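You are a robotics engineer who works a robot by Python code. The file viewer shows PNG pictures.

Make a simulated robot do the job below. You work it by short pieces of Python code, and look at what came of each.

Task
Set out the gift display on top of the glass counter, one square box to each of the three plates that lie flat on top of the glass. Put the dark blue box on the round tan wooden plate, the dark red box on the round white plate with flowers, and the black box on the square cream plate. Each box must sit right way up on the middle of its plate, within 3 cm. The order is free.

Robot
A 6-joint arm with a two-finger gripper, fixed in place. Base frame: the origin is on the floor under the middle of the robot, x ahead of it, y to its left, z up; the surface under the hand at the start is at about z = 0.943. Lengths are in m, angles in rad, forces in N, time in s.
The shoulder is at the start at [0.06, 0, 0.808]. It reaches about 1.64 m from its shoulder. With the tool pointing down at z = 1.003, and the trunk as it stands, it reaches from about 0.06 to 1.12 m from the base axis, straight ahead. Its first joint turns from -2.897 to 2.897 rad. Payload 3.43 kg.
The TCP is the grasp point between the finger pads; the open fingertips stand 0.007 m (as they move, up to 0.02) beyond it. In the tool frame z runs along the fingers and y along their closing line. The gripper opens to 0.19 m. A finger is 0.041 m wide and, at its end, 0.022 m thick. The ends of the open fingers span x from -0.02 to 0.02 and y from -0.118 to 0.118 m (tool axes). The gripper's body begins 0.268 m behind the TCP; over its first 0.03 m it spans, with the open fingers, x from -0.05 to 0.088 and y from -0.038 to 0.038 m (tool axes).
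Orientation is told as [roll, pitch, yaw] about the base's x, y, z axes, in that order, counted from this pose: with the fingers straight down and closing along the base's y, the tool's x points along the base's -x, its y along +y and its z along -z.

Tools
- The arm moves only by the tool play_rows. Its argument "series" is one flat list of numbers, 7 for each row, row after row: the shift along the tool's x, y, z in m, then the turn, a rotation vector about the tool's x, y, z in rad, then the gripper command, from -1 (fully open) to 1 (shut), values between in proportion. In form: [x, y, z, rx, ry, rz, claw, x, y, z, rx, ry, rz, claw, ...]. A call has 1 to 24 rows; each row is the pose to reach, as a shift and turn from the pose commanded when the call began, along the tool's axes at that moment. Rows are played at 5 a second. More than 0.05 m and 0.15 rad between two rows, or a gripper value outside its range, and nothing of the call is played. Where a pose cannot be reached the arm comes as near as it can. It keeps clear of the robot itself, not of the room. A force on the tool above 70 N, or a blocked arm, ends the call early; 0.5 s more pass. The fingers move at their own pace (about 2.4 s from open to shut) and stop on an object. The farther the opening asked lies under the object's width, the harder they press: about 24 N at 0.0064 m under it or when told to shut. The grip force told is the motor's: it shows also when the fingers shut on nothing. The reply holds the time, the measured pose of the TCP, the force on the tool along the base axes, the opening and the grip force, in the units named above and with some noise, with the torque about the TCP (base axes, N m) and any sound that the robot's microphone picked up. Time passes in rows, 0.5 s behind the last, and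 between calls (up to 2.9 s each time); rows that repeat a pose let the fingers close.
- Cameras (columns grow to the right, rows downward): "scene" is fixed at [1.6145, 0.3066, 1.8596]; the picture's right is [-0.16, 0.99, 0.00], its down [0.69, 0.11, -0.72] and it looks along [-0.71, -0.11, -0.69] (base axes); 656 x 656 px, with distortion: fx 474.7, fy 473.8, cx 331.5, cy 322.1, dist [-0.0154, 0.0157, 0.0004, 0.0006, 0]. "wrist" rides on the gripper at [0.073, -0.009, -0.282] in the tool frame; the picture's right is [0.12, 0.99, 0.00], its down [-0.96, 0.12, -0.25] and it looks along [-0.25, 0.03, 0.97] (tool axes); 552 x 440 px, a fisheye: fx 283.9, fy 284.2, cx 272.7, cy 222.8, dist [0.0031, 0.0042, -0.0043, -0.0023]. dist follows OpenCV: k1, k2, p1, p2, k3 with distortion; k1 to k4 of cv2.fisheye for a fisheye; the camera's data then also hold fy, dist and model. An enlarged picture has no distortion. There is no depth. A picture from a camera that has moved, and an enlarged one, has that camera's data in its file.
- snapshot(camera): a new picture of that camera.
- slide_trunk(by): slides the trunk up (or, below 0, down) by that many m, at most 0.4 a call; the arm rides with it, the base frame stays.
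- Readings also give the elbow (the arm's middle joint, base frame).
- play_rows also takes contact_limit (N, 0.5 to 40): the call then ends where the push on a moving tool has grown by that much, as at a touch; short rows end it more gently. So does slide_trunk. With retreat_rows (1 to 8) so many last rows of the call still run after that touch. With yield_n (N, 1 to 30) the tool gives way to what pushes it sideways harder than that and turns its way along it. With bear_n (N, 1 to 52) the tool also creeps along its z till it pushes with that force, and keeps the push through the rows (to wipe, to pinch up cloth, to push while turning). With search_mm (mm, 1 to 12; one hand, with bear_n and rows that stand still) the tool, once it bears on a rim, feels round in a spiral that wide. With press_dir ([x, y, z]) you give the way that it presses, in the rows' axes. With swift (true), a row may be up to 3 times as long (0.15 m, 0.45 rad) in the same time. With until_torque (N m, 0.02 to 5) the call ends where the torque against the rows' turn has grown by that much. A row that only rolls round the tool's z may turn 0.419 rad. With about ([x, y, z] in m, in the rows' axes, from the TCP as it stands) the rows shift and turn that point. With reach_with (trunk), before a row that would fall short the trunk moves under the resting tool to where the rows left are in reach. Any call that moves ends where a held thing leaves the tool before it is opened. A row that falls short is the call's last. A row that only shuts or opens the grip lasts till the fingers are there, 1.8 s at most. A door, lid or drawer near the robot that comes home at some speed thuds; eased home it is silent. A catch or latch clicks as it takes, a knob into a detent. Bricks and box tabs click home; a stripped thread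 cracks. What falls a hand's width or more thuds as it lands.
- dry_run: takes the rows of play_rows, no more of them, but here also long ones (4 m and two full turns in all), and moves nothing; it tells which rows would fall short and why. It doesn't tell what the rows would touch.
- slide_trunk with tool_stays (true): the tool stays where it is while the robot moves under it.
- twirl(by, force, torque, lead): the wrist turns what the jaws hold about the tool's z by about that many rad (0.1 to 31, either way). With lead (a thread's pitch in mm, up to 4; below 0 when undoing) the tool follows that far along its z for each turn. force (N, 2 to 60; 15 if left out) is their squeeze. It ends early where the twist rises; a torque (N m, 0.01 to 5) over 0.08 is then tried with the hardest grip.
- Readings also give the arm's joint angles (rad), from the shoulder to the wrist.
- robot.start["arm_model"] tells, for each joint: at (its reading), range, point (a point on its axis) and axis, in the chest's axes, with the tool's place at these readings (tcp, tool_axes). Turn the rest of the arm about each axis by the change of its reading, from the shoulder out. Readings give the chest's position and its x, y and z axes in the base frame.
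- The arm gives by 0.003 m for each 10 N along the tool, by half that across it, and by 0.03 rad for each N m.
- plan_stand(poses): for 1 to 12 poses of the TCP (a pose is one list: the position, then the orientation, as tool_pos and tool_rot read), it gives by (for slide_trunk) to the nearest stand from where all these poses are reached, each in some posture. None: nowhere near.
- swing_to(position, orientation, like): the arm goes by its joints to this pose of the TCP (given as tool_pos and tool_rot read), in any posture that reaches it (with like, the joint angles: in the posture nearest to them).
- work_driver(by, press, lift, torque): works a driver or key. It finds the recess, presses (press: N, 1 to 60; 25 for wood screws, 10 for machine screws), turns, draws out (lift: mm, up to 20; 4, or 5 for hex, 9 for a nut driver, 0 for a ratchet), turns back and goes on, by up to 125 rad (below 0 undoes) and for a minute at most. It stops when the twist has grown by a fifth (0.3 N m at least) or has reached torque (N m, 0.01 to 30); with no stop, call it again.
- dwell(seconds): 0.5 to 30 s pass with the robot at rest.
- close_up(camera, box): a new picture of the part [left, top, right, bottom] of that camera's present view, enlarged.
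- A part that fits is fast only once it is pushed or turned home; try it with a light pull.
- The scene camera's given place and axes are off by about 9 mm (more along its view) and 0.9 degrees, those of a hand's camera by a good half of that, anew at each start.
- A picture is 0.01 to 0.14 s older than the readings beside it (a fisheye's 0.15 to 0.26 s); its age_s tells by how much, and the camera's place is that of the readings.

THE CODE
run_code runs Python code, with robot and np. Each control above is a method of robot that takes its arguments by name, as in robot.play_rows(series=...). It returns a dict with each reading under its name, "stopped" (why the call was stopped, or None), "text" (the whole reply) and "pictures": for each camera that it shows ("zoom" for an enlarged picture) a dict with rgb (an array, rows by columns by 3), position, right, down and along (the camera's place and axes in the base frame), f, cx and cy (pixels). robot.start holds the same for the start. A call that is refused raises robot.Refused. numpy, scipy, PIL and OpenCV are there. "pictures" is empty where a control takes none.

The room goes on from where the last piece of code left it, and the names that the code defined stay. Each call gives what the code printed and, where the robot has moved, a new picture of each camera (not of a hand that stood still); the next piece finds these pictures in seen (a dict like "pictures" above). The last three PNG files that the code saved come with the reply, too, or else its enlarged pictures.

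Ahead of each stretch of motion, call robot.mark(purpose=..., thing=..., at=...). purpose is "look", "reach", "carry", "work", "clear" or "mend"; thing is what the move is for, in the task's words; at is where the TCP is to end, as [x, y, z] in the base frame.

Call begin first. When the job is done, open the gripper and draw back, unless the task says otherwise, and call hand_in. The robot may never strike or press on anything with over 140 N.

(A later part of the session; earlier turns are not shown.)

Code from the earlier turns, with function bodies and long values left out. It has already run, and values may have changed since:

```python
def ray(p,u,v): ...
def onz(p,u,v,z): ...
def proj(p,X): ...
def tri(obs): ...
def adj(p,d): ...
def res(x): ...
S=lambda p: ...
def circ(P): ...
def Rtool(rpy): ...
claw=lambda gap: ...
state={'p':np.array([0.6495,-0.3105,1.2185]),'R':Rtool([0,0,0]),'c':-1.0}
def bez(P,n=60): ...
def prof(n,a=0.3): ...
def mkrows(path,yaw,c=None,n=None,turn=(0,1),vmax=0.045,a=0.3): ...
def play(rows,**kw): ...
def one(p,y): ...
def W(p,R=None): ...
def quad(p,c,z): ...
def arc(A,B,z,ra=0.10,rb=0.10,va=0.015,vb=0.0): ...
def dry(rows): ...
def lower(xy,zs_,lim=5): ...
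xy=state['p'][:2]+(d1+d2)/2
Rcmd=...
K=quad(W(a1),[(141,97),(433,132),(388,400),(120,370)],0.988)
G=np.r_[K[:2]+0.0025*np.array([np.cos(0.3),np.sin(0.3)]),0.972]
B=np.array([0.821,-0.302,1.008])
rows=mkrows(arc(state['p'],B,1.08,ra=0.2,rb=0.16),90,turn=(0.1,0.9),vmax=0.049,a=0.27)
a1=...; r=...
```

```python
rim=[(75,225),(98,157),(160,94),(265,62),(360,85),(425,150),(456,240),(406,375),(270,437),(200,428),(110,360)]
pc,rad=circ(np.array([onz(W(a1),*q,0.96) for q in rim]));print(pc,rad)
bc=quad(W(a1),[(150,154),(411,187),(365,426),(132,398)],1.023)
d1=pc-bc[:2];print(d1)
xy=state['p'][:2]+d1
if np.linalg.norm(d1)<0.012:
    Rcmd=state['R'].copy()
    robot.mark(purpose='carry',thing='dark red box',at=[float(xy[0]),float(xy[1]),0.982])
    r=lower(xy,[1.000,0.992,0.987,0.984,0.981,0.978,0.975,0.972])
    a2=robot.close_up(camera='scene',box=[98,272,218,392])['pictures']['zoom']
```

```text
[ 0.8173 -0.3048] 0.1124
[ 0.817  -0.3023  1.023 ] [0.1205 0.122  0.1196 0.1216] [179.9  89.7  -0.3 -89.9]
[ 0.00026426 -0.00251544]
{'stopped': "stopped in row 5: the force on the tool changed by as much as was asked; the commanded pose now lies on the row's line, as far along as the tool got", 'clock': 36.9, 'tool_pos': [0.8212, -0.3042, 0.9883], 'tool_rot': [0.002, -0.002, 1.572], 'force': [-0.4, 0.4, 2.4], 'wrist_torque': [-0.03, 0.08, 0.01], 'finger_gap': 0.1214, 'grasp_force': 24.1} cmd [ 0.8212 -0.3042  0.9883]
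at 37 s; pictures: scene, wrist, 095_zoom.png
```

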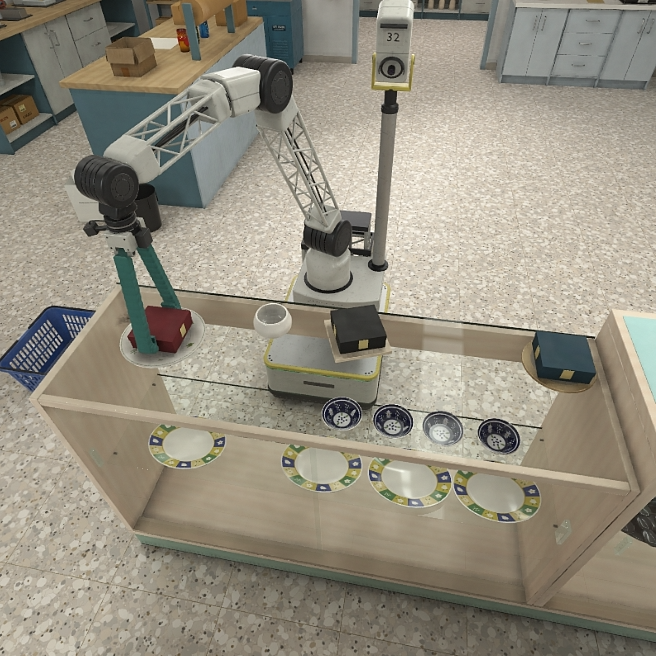

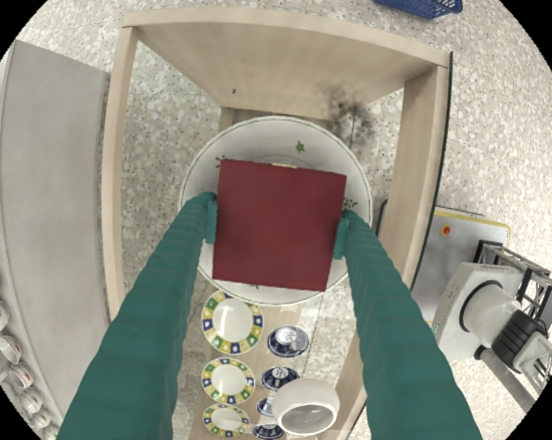

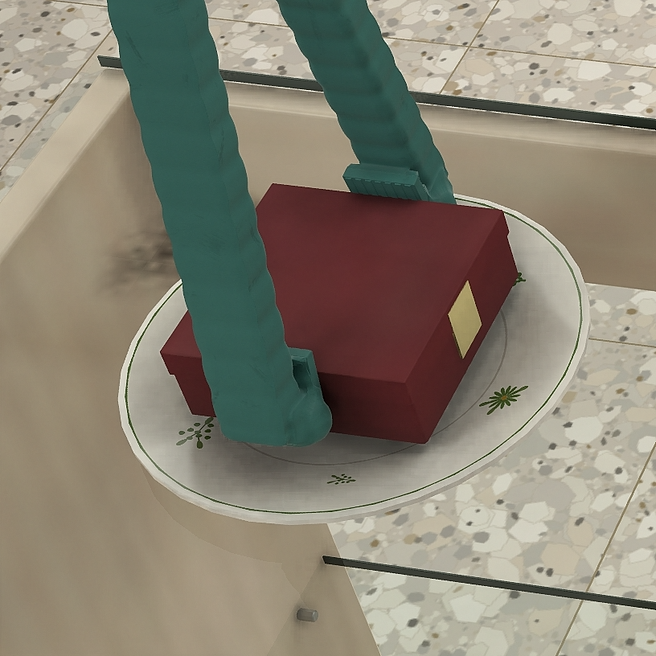

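```python
state['R']=Rcmd;state['p']=np.r_[xy,0.988]
robot.mark(purpose='clear',thing='dark red box',at=[0.78,-0.305,1.15])
r=play([[0,0,0,0,0,0,claw(0.155)]])
rows=mkrows(bez([state['p'],state['p']+[0,0,0.07],state['p']+[0,0,0.12],[0.78,-0.305,1.15]]),90,a=0.4,n=7)
rows[1:,6]=-1
if r['finger_gap']>0.145 and dry(rows):
    r=play(rows)
    f1=robot.close_up(camera='scene',box=[98,272,218,392])['pictures']['zoom']
    f2=robot.close_up(camera='wrist',box=[165,115,335,285])['pictures']['zoom']
    f3=robot.close_up(camera='scene',box=[240,180,620,560])['pictures']['zoom']
```

```text
{'stopped': None, 'clock': 37.8, 'tool_pos': [0.823, -0.3041, 0.9885], 'tool_rot': [0.002, -0.002, 1.572], 'force': [0.6, 0.0, 0.9], 'wrist_torque': [-0.02, -0.02, 0.01], 'finger_gap': 0.1545, 'grasp_force': 0.0} cmd [ 0.8213 -0.3045  0.988 ]
rows 7 step 0.0346 0.0
every row is in reach
{'stopped': None, 'clock': 39.7, 'tool_pos': [0.7796, -0.3063, 1.15], 'tool_rot': [0.0, -0.002, 1.57], 'force': [-0.7, -1.3, 0.0], 'wrist_torque': [0.0, -0.01, -0.01], 'finger_gap': 0.1897, 'grasp_force': 0.1} cmd [ 0.78  -0.305  1.15 ]
at 40 s; pictures: scene, wrist, 100_zoom.png, 101_zoom.png, 102_zoom.png
```

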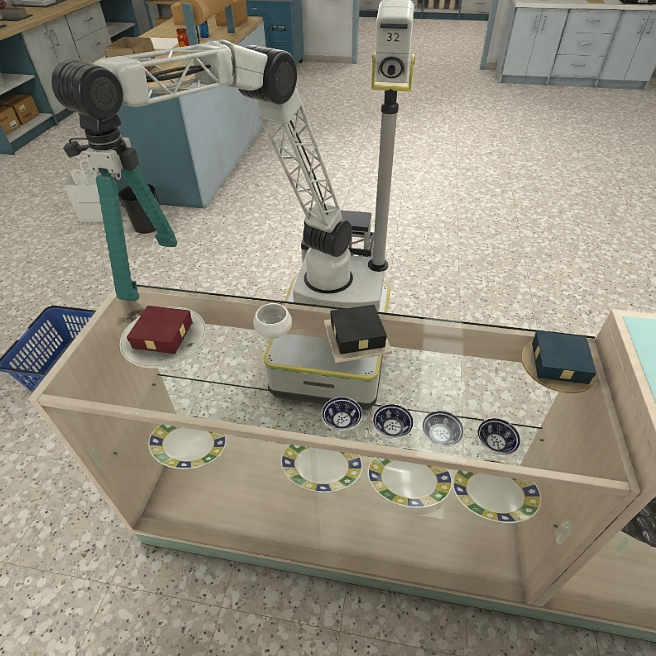

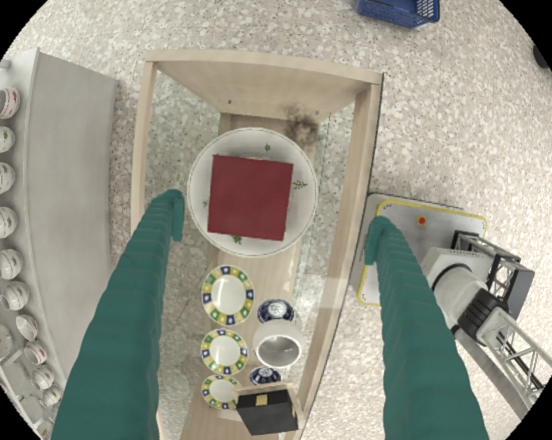

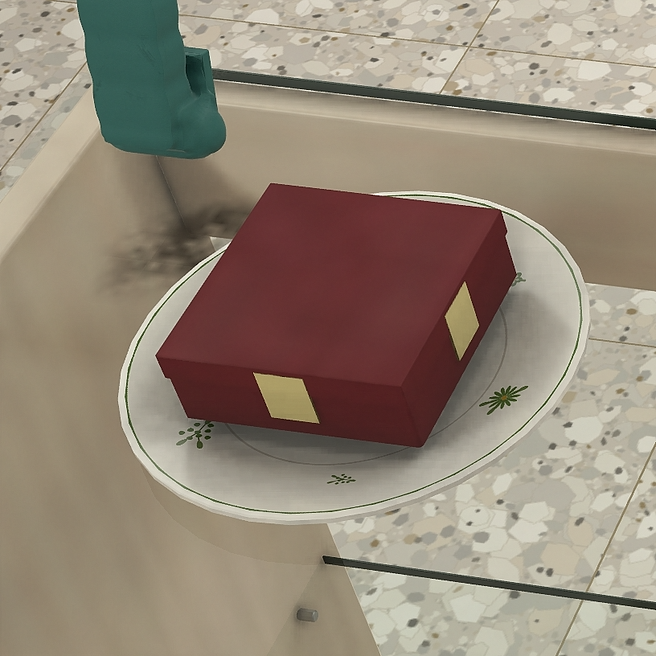

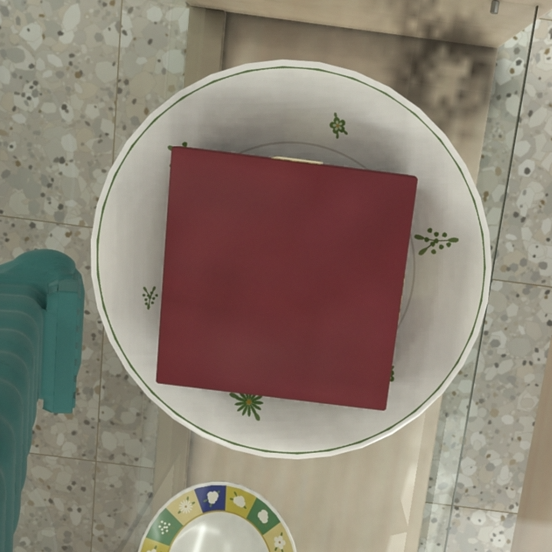

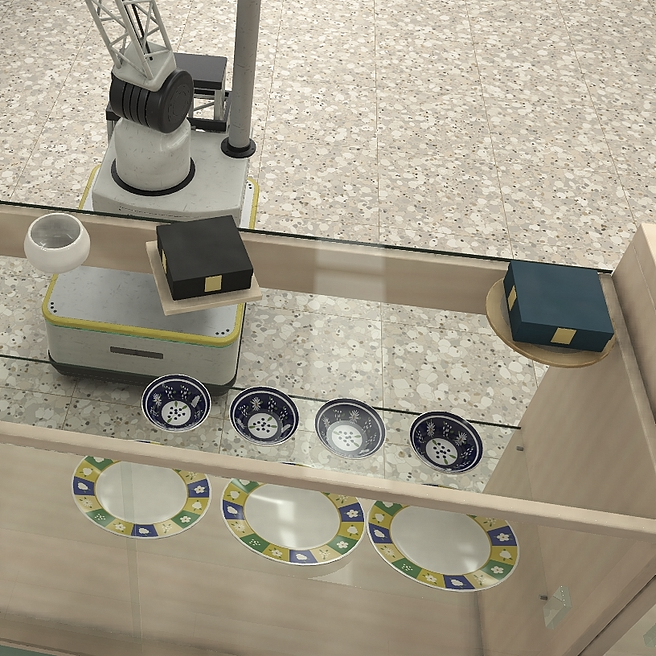

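```python
pc,rad=circ(np.array([onz(W(f2),*q,0.961) for q in[(91,255),(150,115),(288,60),(430,115),(493,262),(432,402),(290,459),(150,398)]]))
bc=quad(W(f2),[(171,147),(417,178),(386,410),(156,382)],1.003);print('red',np.linalg.norm(pc-bc[:2]),rad)
e1=robot.close_up(camera='scene',box=[303,273,413,383])['pictures']['zoom']
e2=robot.close_up(camera='scene',box=[505,300,625,420])['pictures']['zoom']
bc=quad(S(e1),[(163,225),(424,187),(499,372),(221,417)],0.999);print('black',np.linalg.norm(bc[:2]-[0.7312,0.2103]))
bc=quad(S(e2),[(173,170),(444,200),(499,400),(205,362)],0.996);print('blue',np.linalg.norm(bc[:2]-[0.7454,0.7271]))
```

```text
[ 0.8159 -0.3059  1.003 ] [0.1223 0.1215 0.1224 0.1213] [179.9  90.2  -0.2 -89.8]
red 0.001450466478969959 0.1122
[0.7294 0.2108 0.999 ] [0.1219 0.1209 0.1219 0.1219] [ 111.2   21.4  -68.3 -158.6]
black 0.0018269016443702348
[0.7445 0.7276 0.996 ] [0.1212 0.1222 0.1217 0.1206] [ 89.8  -0.9 -91.  178.9]
blue 0.0010281231492323794
at 40 s; pictures: 104_zoom.png, 105_zoom.png
```

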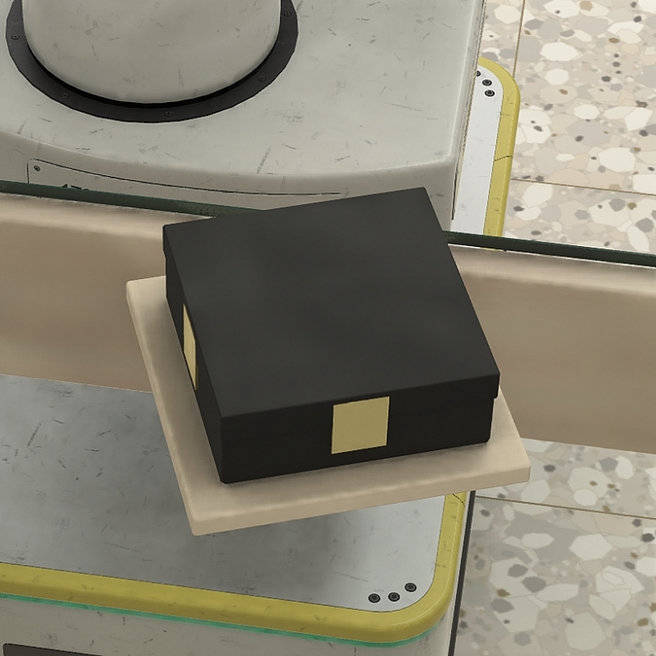

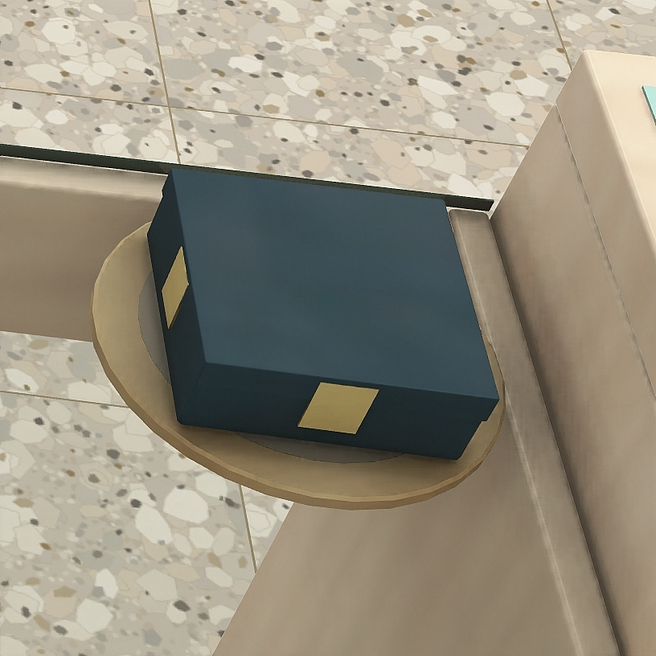

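Request:
hand_in()

```text
Handed in.
```

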